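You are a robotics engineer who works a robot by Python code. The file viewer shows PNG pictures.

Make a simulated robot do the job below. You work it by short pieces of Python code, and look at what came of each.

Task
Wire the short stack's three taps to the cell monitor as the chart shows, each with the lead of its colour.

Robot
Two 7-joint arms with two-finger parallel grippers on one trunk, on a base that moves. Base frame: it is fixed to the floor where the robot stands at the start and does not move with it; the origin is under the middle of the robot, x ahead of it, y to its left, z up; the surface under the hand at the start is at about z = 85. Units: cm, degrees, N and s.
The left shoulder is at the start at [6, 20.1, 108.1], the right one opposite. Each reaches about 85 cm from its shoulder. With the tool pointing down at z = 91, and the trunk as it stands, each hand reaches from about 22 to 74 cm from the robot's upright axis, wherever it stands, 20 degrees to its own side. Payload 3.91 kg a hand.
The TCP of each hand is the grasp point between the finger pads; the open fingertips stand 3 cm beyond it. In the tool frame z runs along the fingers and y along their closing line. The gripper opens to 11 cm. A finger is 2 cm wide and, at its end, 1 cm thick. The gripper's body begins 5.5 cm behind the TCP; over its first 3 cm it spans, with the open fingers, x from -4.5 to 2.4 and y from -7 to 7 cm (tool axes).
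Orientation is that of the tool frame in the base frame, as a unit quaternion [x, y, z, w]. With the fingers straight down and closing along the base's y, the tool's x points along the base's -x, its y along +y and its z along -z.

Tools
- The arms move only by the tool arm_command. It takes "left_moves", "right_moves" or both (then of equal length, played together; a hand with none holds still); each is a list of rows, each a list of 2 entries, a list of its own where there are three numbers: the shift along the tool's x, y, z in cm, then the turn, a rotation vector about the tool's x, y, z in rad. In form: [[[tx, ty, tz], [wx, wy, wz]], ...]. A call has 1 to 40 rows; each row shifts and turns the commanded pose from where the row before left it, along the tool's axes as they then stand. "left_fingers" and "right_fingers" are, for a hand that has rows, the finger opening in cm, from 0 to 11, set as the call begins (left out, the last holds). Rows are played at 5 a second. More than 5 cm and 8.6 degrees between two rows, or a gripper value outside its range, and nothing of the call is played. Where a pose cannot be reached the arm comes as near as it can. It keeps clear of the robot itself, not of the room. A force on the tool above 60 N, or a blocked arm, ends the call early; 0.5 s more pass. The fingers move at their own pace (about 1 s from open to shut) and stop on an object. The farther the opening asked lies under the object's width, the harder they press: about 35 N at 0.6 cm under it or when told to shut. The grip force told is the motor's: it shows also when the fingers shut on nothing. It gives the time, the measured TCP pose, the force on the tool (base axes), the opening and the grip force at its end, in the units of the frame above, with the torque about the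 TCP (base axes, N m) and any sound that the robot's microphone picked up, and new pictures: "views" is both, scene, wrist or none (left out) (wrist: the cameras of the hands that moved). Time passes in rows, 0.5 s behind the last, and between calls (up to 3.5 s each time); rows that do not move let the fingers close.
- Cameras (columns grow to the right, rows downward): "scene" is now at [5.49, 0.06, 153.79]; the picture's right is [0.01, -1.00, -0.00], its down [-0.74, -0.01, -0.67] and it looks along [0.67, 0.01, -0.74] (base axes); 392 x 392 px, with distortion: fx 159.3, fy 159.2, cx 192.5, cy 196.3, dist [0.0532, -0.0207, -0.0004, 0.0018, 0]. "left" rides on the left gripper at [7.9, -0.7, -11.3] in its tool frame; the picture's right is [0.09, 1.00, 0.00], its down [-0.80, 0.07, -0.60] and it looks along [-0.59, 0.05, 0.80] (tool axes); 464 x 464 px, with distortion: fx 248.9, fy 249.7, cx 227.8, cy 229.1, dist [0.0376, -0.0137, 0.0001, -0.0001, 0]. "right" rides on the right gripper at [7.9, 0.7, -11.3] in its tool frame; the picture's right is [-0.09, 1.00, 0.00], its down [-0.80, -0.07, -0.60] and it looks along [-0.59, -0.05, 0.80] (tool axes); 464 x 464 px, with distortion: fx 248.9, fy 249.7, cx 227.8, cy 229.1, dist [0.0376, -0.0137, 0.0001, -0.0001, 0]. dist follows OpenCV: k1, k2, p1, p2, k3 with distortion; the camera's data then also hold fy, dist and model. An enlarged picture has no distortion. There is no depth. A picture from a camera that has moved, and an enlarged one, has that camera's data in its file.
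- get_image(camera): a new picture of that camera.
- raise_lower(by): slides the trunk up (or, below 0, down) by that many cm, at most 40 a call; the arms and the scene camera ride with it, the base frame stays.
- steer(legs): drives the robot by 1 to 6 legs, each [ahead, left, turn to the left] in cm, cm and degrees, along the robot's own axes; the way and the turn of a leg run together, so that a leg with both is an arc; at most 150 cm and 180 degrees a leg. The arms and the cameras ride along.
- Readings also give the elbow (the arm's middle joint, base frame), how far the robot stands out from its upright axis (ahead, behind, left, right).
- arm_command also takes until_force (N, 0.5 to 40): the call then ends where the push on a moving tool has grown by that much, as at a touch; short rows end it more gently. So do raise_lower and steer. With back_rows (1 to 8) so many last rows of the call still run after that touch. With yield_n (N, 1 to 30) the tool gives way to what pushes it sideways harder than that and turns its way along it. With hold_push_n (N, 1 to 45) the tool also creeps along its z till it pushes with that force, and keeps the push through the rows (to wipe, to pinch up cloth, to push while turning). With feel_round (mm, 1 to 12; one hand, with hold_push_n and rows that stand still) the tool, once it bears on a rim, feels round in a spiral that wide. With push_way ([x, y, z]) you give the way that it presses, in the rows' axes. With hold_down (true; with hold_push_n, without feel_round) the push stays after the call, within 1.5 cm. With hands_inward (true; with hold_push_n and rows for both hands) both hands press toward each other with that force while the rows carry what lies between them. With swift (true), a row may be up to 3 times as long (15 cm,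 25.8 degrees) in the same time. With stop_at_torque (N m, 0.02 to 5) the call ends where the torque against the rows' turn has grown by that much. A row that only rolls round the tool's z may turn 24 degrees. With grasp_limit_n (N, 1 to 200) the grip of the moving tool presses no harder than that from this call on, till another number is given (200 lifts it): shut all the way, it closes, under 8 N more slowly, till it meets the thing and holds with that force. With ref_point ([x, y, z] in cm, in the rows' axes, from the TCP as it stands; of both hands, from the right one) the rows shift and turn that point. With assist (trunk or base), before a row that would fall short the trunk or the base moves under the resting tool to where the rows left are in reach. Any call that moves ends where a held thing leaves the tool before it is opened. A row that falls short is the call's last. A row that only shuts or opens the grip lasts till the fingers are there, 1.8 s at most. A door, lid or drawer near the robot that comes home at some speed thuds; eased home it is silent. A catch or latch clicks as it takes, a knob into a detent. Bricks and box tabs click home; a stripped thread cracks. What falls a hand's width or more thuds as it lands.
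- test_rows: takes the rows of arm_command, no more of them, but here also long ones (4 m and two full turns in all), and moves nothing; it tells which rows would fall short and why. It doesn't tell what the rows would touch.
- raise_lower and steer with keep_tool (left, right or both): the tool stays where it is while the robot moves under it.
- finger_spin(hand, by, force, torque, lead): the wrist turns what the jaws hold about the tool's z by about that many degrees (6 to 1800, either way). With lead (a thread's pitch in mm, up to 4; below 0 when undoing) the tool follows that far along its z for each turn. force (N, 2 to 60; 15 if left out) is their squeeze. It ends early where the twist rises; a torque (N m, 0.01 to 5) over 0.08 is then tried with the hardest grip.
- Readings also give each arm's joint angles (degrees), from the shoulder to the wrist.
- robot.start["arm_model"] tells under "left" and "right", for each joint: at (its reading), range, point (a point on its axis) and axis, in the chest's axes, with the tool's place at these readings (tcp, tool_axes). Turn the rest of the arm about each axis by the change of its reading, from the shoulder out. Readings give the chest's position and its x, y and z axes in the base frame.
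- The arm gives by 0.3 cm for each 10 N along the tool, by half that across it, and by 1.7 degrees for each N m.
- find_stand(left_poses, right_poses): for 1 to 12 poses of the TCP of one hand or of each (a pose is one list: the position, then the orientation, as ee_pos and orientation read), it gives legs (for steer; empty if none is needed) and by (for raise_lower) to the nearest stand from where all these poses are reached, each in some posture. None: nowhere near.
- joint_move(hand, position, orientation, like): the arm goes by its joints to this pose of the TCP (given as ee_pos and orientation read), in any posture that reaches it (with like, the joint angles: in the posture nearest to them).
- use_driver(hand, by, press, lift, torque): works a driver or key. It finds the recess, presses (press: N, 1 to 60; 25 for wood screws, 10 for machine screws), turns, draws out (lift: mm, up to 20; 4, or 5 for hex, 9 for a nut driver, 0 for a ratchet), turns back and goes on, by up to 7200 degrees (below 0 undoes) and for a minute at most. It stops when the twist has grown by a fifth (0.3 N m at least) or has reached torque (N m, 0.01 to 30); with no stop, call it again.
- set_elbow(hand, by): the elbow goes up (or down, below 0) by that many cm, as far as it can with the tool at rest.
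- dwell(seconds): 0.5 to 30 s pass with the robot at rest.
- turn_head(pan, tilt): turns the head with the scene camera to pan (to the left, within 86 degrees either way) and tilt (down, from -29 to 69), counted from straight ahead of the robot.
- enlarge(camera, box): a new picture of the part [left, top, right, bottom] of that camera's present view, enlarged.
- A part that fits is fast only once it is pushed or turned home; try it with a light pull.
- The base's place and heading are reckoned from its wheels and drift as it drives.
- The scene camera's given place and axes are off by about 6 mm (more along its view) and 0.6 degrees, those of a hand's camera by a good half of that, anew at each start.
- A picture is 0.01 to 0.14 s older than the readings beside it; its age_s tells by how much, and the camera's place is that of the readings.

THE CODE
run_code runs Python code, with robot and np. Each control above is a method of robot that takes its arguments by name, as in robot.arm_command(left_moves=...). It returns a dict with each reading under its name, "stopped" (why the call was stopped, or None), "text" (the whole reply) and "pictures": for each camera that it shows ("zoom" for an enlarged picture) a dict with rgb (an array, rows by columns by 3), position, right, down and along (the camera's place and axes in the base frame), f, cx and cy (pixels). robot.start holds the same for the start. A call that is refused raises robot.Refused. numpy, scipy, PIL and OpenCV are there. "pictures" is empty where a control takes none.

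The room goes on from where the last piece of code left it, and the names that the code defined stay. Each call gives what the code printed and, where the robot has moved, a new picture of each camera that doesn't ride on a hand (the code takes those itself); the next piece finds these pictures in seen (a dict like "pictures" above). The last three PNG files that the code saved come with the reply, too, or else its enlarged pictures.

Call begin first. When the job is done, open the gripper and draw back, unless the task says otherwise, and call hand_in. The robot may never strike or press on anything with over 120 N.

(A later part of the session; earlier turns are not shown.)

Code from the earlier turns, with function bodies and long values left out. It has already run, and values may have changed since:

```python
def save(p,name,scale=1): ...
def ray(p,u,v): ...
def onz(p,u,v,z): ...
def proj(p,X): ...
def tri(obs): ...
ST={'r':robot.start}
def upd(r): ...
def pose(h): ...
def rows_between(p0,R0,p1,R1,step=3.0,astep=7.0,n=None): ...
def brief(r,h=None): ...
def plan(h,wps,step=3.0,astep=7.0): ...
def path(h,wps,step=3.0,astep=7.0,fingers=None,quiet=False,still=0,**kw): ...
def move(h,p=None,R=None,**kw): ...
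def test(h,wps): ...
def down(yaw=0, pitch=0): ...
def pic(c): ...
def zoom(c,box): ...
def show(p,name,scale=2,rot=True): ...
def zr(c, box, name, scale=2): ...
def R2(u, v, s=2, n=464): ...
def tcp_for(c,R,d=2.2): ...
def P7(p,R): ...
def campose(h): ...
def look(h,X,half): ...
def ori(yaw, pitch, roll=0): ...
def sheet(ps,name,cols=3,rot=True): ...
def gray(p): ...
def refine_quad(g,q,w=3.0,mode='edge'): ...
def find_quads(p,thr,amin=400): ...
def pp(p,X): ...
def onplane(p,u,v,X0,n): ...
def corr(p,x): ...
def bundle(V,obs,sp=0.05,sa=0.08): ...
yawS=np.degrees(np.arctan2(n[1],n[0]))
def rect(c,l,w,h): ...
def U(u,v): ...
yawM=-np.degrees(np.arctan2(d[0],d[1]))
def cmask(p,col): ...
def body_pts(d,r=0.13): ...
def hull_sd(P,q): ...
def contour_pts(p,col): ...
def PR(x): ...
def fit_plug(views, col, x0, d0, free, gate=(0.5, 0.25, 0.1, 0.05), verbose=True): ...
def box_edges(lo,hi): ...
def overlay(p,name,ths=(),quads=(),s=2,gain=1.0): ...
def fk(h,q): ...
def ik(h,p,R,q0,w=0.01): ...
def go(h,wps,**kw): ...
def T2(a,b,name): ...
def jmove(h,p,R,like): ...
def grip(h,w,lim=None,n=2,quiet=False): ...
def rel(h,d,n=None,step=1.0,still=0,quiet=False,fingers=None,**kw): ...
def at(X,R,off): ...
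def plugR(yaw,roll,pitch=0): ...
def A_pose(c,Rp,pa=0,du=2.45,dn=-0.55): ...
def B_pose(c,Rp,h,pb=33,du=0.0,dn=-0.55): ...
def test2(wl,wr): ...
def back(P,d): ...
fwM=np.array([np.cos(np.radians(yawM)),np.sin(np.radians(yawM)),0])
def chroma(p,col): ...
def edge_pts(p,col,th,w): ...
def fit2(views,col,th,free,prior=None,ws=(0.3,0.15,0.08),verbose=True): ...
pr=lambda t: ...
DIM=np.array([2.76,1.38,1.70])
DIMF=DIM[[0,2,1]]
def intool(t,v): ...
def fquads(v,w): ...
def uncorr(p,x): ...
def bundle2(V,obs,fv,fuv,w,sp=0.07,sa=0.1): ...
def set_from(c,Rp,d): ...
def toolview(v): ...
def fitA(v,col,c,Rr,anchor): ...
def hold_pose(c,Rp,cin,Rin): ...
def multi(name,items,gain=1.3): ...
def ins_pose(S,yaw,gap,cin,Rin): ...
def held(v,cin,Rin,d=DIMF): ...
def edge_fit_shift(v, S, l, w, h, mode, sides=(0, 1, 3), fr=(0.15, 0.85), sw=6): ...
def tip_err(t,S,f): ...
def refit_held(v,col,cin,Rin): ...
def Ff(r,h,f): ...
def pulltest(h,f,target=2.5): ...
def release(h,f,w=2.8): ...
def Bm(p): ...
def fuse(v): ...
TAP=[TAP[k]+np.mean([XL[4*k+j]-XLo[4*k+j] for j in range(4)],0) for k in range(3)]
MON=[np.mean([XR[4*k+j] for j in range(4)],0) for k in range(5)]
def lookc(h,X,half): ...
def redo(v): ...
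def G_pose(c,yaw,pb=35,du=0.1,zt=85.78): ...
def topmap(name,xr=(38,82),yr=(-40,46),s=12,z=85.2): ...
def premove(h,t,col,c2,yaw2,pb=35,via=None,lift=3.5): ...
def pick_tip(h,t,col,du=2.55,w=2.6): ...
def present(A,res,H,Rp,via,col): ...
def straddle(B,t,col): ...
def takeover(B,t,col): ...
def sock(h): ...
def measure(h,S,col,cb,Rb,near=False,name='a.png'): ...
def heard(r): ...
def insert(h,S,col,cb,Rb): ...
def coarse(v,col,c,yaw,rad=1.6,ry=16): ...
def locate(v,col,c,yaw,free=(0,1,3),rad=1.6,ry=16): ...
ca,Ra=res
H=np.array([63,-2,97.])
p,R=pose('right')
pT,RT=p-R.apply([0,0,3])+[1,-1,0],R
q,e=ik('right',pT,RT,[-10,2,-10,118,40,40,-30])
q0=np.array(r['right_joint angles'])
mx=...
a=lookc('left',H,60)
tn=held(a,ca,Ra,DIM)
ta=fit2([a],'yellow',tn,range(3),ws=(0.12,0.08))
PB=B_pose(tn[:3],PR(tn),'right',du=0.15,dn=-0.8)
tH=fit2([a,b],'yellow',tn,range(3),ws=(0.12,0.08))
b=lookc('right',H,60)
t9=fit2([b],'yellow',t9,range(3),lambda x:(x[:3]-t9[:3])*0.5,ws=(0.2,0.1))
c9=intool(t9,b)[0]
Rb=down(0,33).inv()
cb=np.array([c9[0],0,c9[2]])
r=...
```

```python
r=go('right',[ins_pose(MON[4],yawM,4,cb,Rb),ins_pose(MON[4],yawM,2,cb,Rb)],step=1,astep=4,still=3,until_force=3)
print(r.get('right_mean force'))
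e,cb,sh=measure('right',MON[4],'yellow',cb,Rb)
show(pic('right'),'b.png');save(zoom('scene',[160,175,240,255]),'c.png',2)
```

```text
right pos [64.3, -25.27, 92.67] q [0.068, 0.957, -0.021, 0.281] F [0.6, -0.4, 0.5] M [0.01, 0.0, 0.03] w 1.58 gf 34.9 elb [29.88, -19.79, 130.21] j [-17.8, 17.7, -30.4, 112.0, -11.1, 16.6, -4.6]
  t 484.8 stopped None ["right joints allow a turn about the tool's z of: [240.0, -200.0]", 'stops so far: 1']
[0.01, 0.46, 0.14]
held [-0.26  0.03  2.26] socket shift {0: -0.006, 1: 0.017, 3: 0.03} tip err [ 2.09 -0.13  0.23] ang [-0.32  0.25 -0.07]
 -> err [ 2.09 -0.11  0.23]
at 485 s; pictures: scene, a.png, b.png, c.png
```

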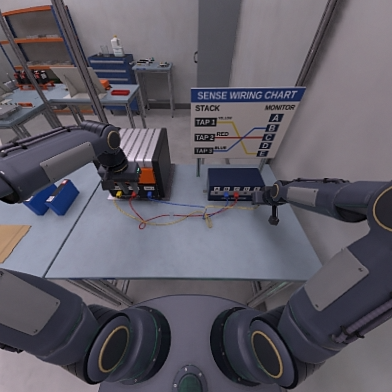

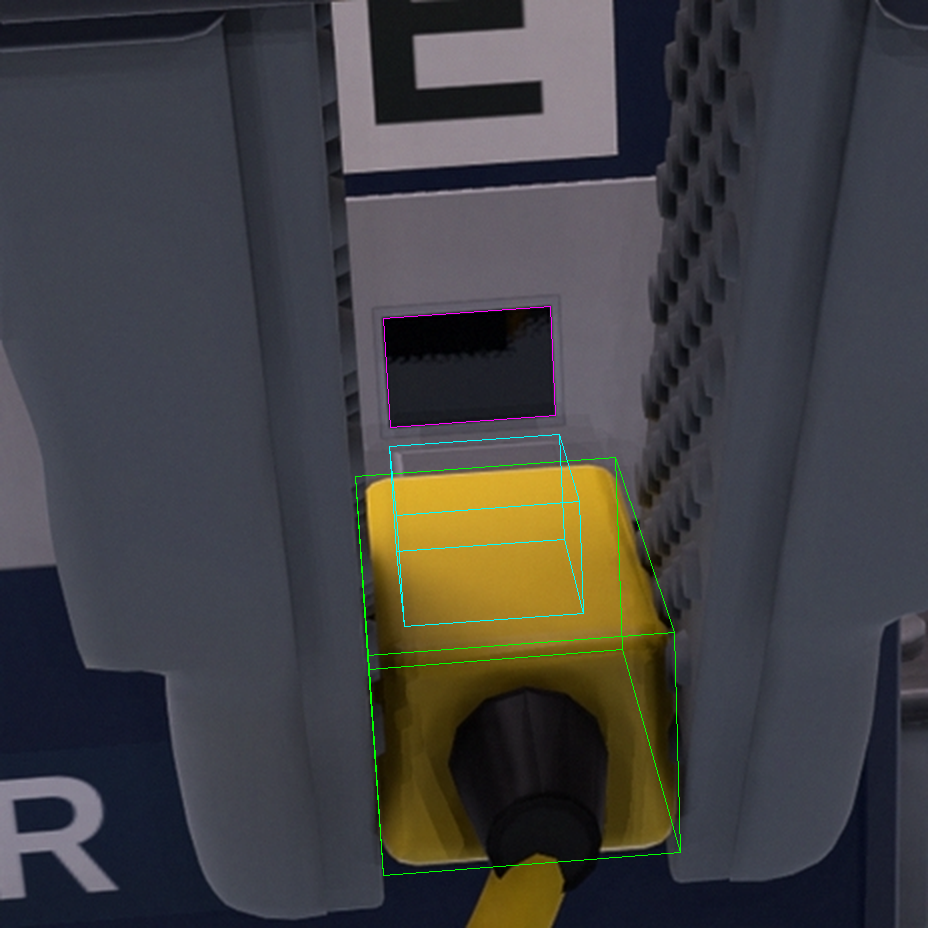

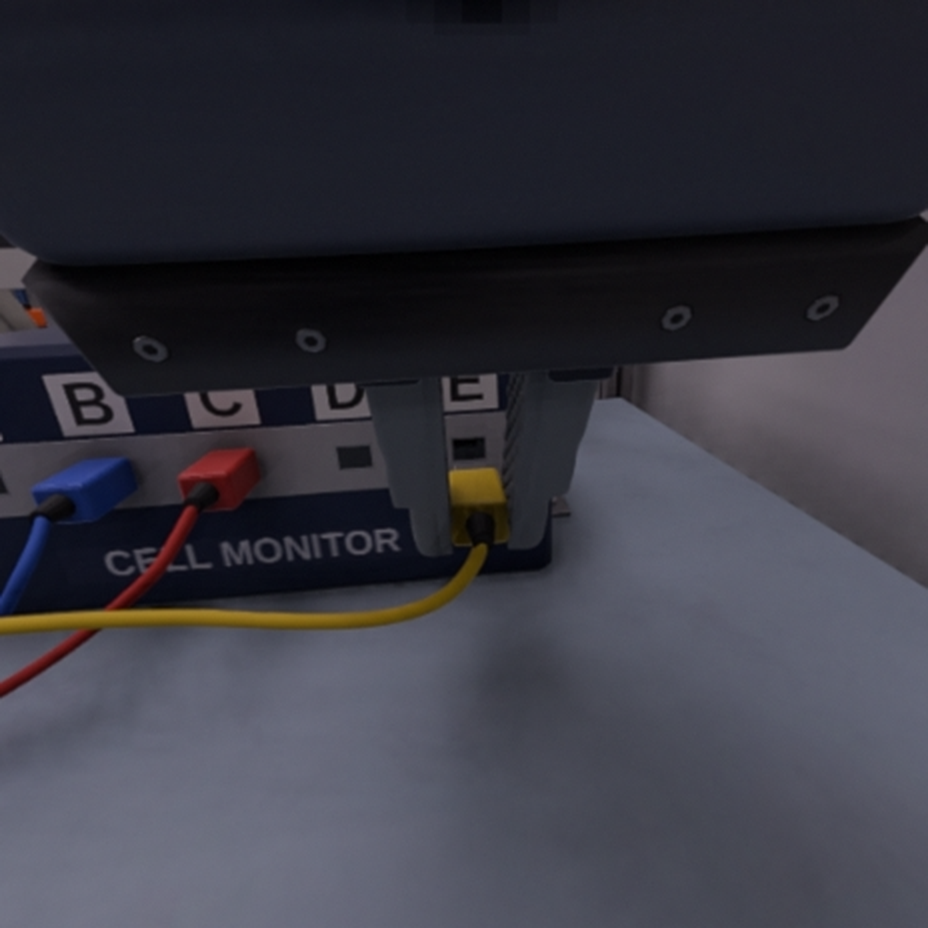

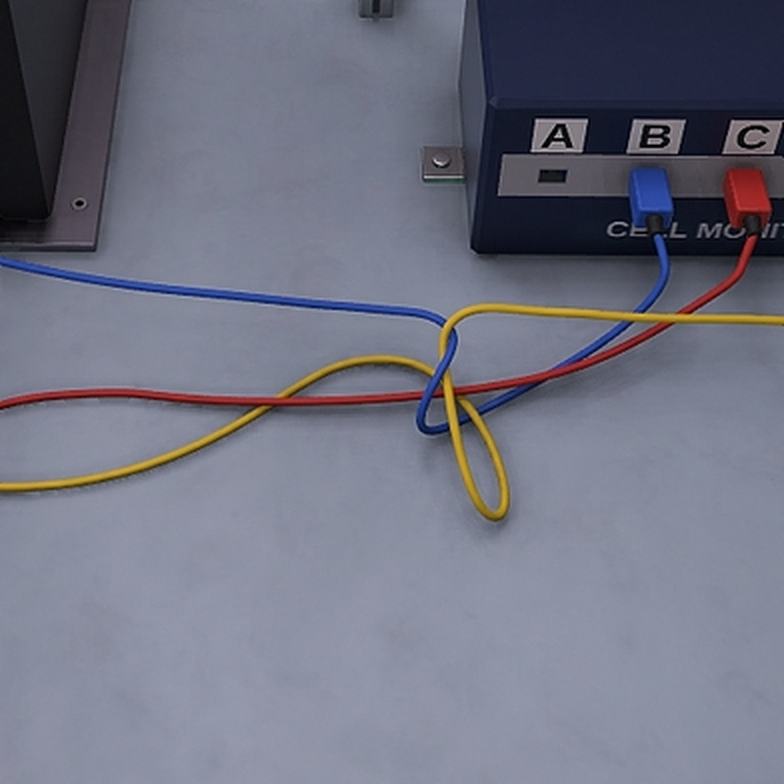

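```python
ok=insert('right',MON[4],'yellow',cb,Rb)
if ok and any('snap' in t for t in heard(ST['r'])):
    ok=pulltest('right',fwM);print(ok)
    if ok:
        release('right',fwM,2.8)
        r=go('right',[([62,-19,102],down(-8,22))],fingers=11,still=2)
        show(pic('right'),'a.png')
        topmap('c.png')
```

```text
held [-0.26  0.03  2.26] socket shift {0: -0.006, 1: 0.016, 3: 0.03} tip err [ 2.09 -0.13  0.23] ang [-0.32  0.25 -0.07]
 -> err [ 2.09 -0.11  0.23]
held [-0.26  0.03  2.26] socket shift {0: -0.044, 1: -0.009, 3: 0.008} tip err [ 0.52 -0.02  0.01] ang [-0.25  0.17 -0.09]
 -> err [ 0.52 -0.02 -0.03]
right pos [67.11, -25.82, 93.12] q [0.068, 0.958, -0.021, 0.277] F [-0.8, -0.3, -0.2] M [-0.02, 0.05, -0.05] w 1.58 gf 34.9 elb [31.9, -19.82, 130.01] j [-15.0, 21.4, -27.6, 105.7, -8.7, 19.6, -6.0]
  t 489.5 stopped stopped in row 13 (right hand): the force on the tool changed by as much as was asked; the commanded pose now lies on the row's line, as far along as the tool got ["right joints allow a turn about the tool's z of: [240.0, -200.0]", 'stops so far: 1', "stopped in row 13 (right hand): the force on the tool changed by as much as was asked; the commanded pose now lies on the row's line, as far along as the tool got"]
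depth [-0.68 -0.02 -0.05]
right pos [67.63, -25.95, 93.07] q [0.064, 0.959, -0.018, 0.275] F [-12.0, 2.1, -0.7] M [0.05, 0.18, -0.02] w 1.58 gf 34.9 elb [32.34, -19.61, 129.46] j [-13.6, 22.2, -26.2, 104.2, -7.9, 20.6, -7.2]
  t 492.4 stopped None ["right joints allow a turn about the tool's z of: [240.0, -200.0]", 'heard: snap', 'stops so far: 1']
depth [-1.21 -0.05 -0.02]
0.2 [-7.81, 1.79, -1.61] [67.63, -25.95, 93.06] []
0.4 [-3.37, 1.19, -0.94] [67.62, -25.95, 93.04] []
0.51 [-0.6, 0.59, -1.49] [67.61, -25.95, 93.03] []
0.58 [2.4, -1.18, -0.85] [67.61, -25.93, 93.02] []
True
right pos [60.83, -25.03, 100.66] q [0.065, 0.957, -0.021, 0.28] F [-0.6, 0.3, -0.4] M [-0.03, 0.02, 0.03] w 2.77 gf 0.1 elb [21.57, -21.2, 131.2] j [-27.5, 3.2, -32.8, 111.4, -23.4, 32.8, 5.4]
  t 500.4 stopped None ["right joints allow a turn about the tool's z of: [170.0, -180.0]", 'stops so far: 1']
right pos [62.01, -19.1, 102.01] q [0.068, 0.979, -0.012, 0.19] F [0.0, 0.0, 0.0] M [-0.05, -0.02, -0.01] w 11.0 gf 0.1 elb [24.62, -19.29, 131.26] j [-32.6, 9.7, -28.3, 102.8, -21.3, 49.5, 13.1]
  t 501.5 stopped None ["right joints allow a turn about the tool's z of: [230.0, -190.0]", 'stops so far: 1']
at 502 s; pictures: scene, b.png, a.png, c.png
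```

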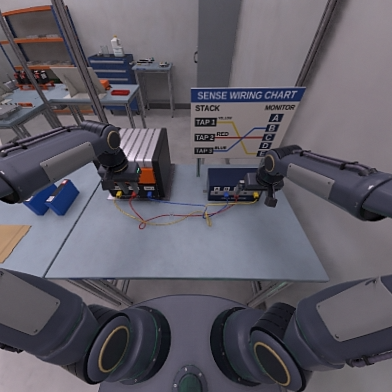

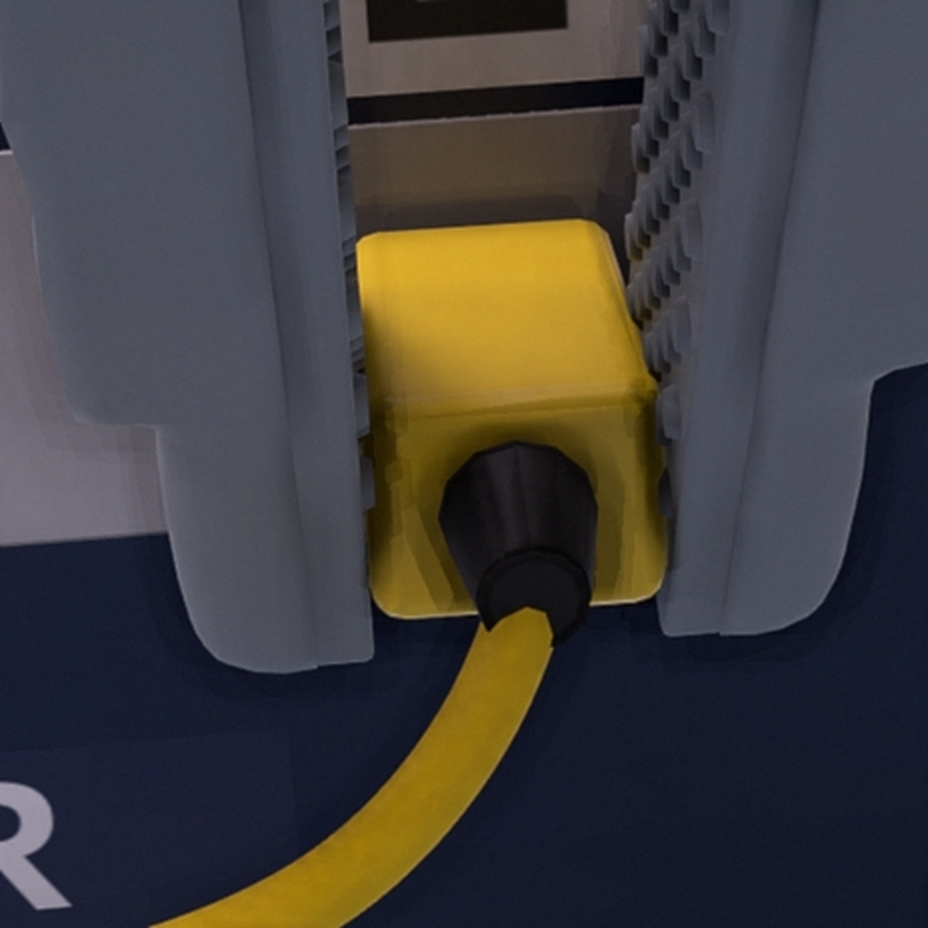

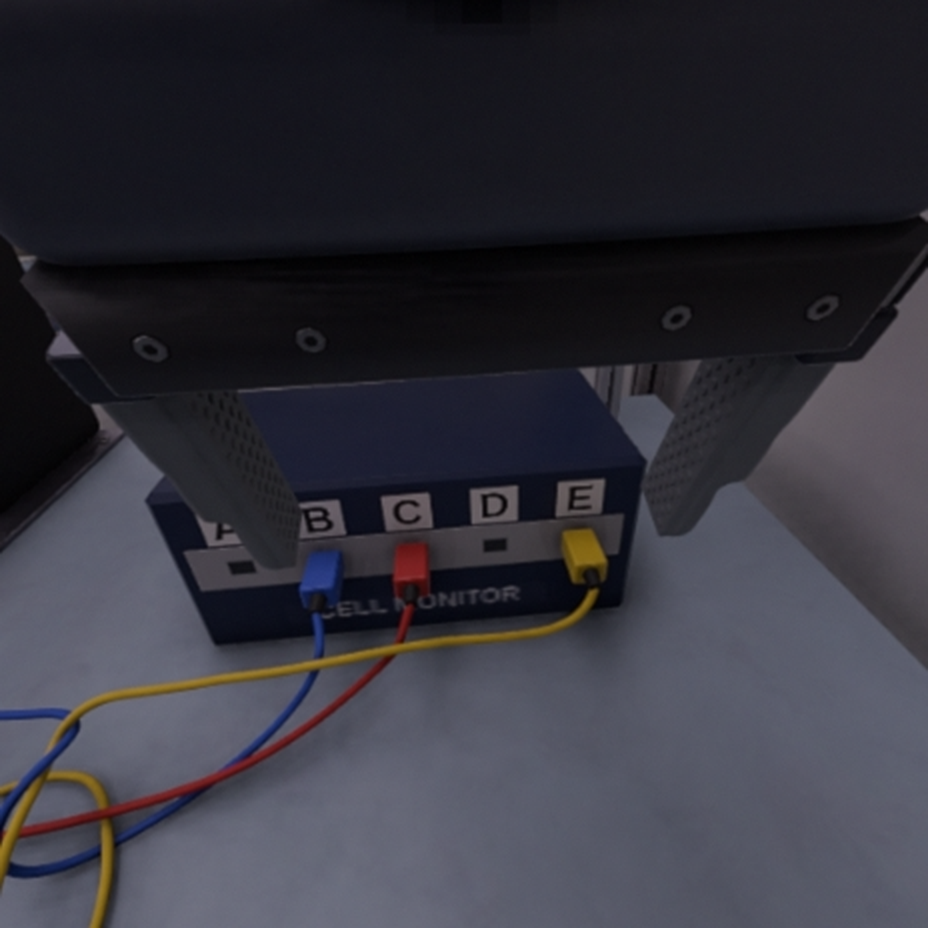

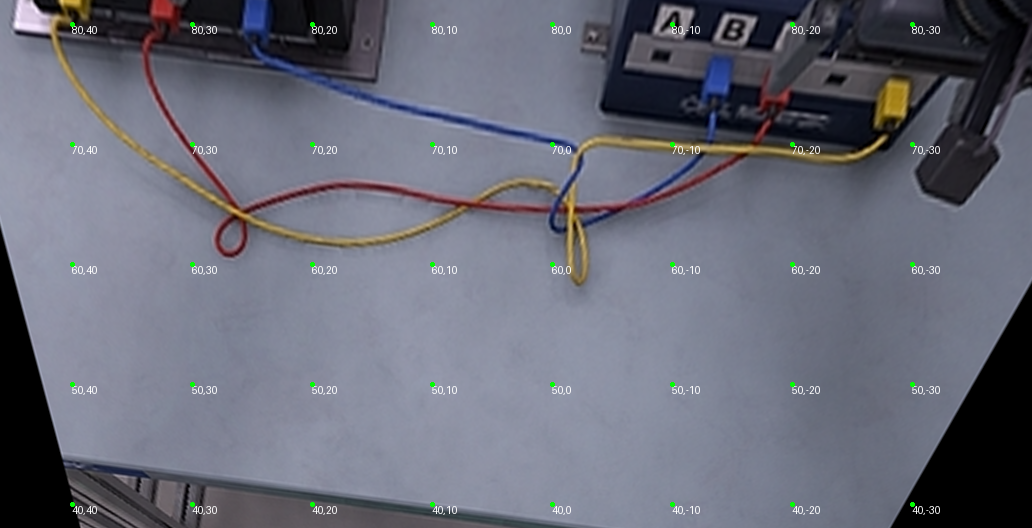

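```python
r=go('left',[([66,30.5,103],down(-8,20))],fingers=11,still=1)
r=upd(robot.dwell(seconds=8));print(heard(r))
ims=[]
for h,S,col,yaw in [('left',TAP[0],'yellow',yawS),('left',TAP[1],'red',yawS),('left',TAP[2],'blue',yawS),('right',MON[1],'blue',yawM),('right',MON[2],'red',yawM),('right',MON[4],'yellow',yawM)]:
    f=plugR(yaw,0).apply([1,0,0]);v=lookc(h,S-f*1.2+[0,0,0.8],42);ims.append(v)
    t0=np.r_[S-f*1.38,yaw,0,0,DIMF];t=fit2([v],col,t0,range(3),lambda x:np.array([(x[2]-t0[2])*3]),ws=(0.2,0.1),verbose=False)
    print(h,col,'gap of body to panel',round(float((t0[:3]-t[:3])@f),2))
for v in ims: v['rgb']=np.clip(v['rgb']*1.4,0,255).astype(np.uint8)
sheet(ims,'a.png',3);show(pic('left'),'b.png')
```

```text
left pos [66.08, 30.55, 102.96] q [0.069, 0.982, -0.012, 0.173] F [-0.5, 0.0, 0.5] M [0.0, -0.01, 0.0] w 10.99 gf 0.2 elb [30.3, 40.33, 130.97] j [-8.3, 3.9, -4.6, 104.2, -24.5, 54.6, 11.1]
  t 502.9 stopped None ["left joints allow a turn about the tool's z of: [180.0, -160.0]", 'stops so far: 1']
[]
left yellow gap of body to panel -0.17
left red gap of body to panel -0.05
left blue gap of body to panel -0.07
right blue gap of body to panel -0.06
right red gap of body to panel -0.03
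right yellow gap of body to panel -0.13
at 511 s; pictures: scene, a.png, b.png
```

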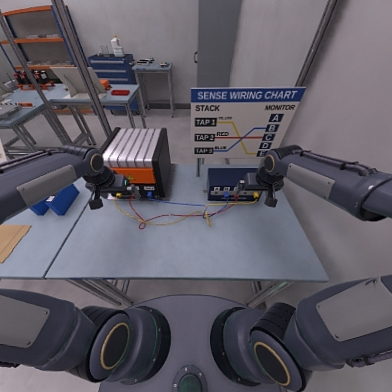

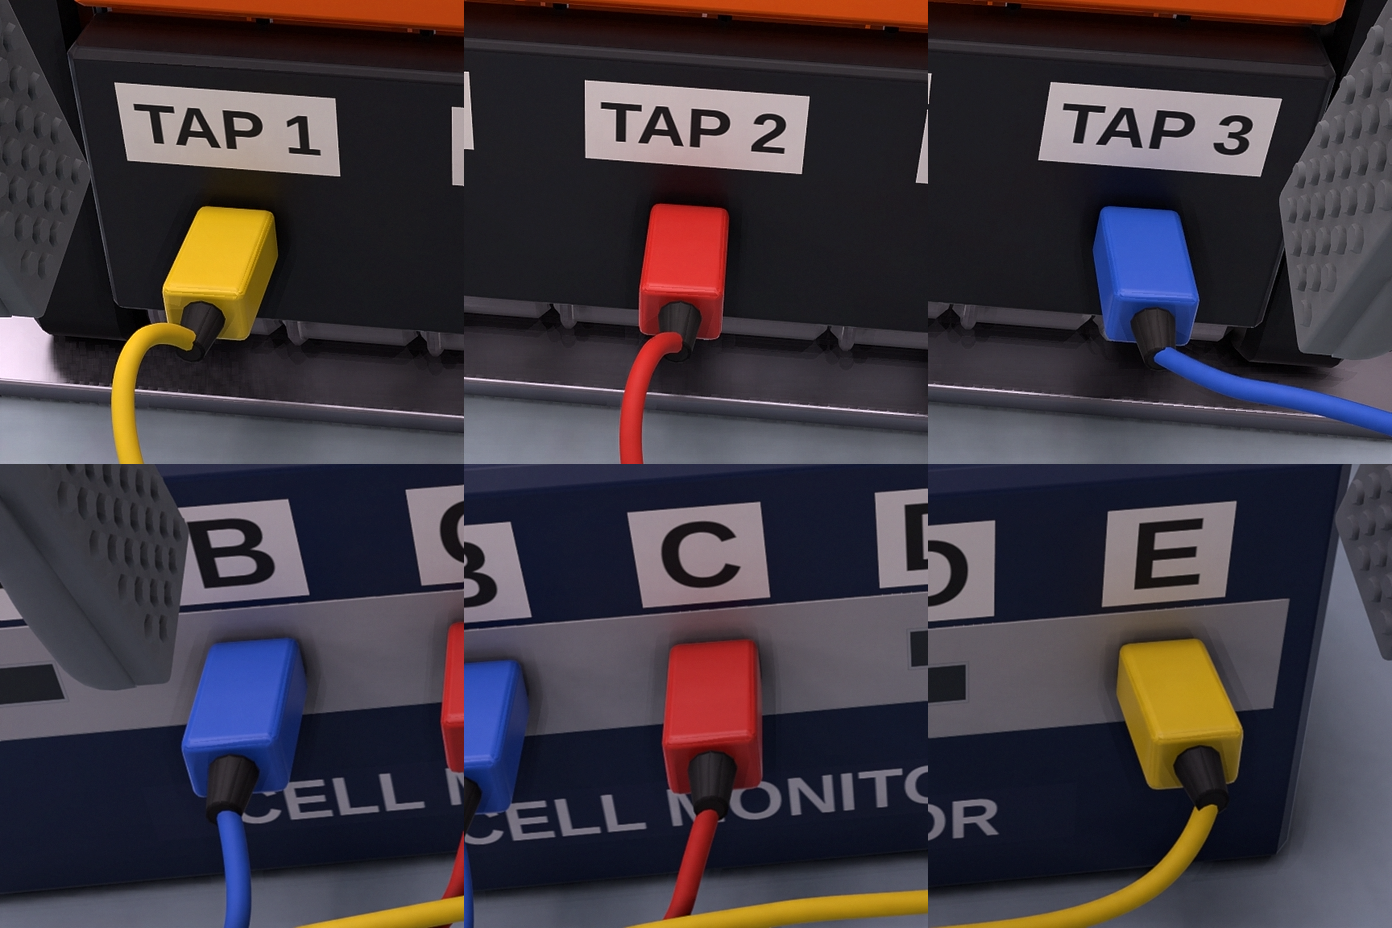

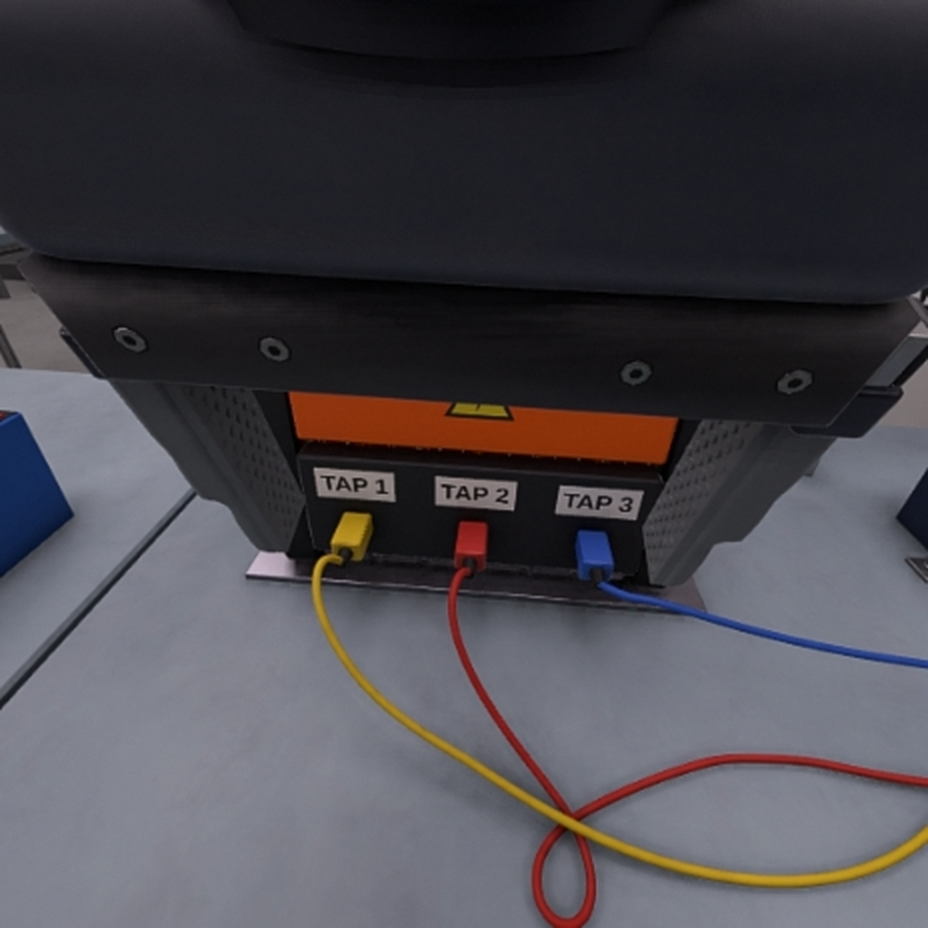

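```python
r=upd(robot.raise_lower(by=9));r=upd(robot.steer(legs=[[-12,0,0]]));brief(r)
save(zoom('scene',[110,85,290,265]),'a.png',2)
sheet([pic('left'),pic('right')],'b.png',2)
```

```text
left pos [54.06, 31.99, 112.04] q [0.069, 0.982, -0.012, 0.173] F [1.0, 0.3, 0.5] M [-0.01, 0.02, -0.01] w 10.99 gf 0.1 elb [18.53, 42.17, 139.32] j [-7.5, 3.8, -3.6, 103.9, -24.5, 55.0, 11.2]
right pos [49.97, -17.54, 111.08] q [0.068, 0.979, -0.012, 0.19] F [0.8, -0.1, 0.9] M [0.02, 0.0, -0.01] w 11.0 gf 0.0 elb [12.64, -17.8, 139.94] j [-33.4, 9.6, -29.1, 102.6, -21.0, 49.6, 12.8]
  t 514.2 stopped None ['stops so far: 1']
at 514 s; pictures: scene, a.png, b.png
```

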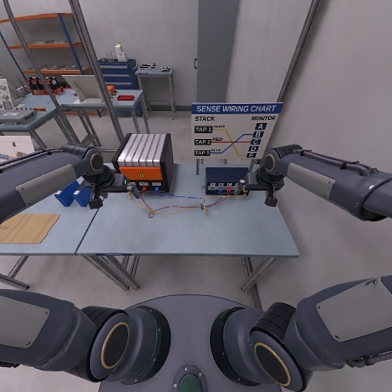

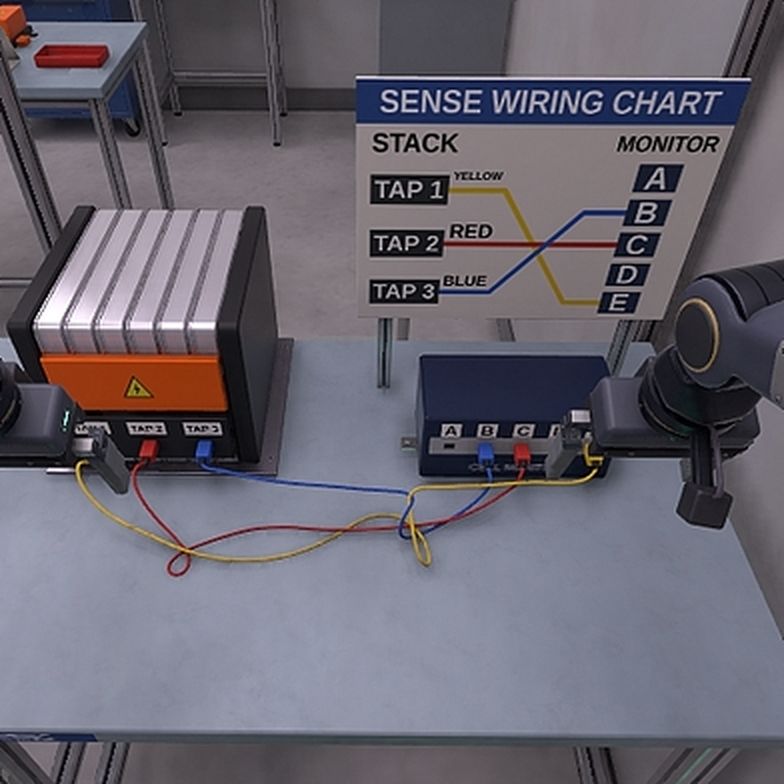

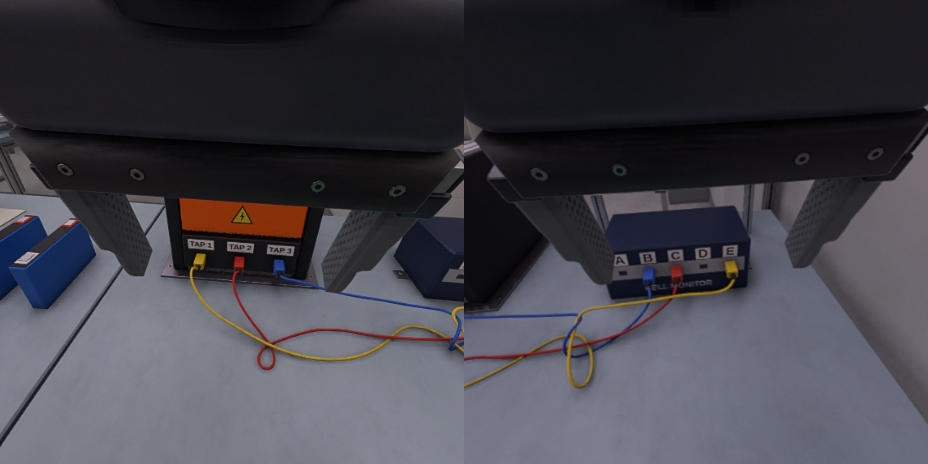

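Request:
hand_in()

```text
Handed in.
```

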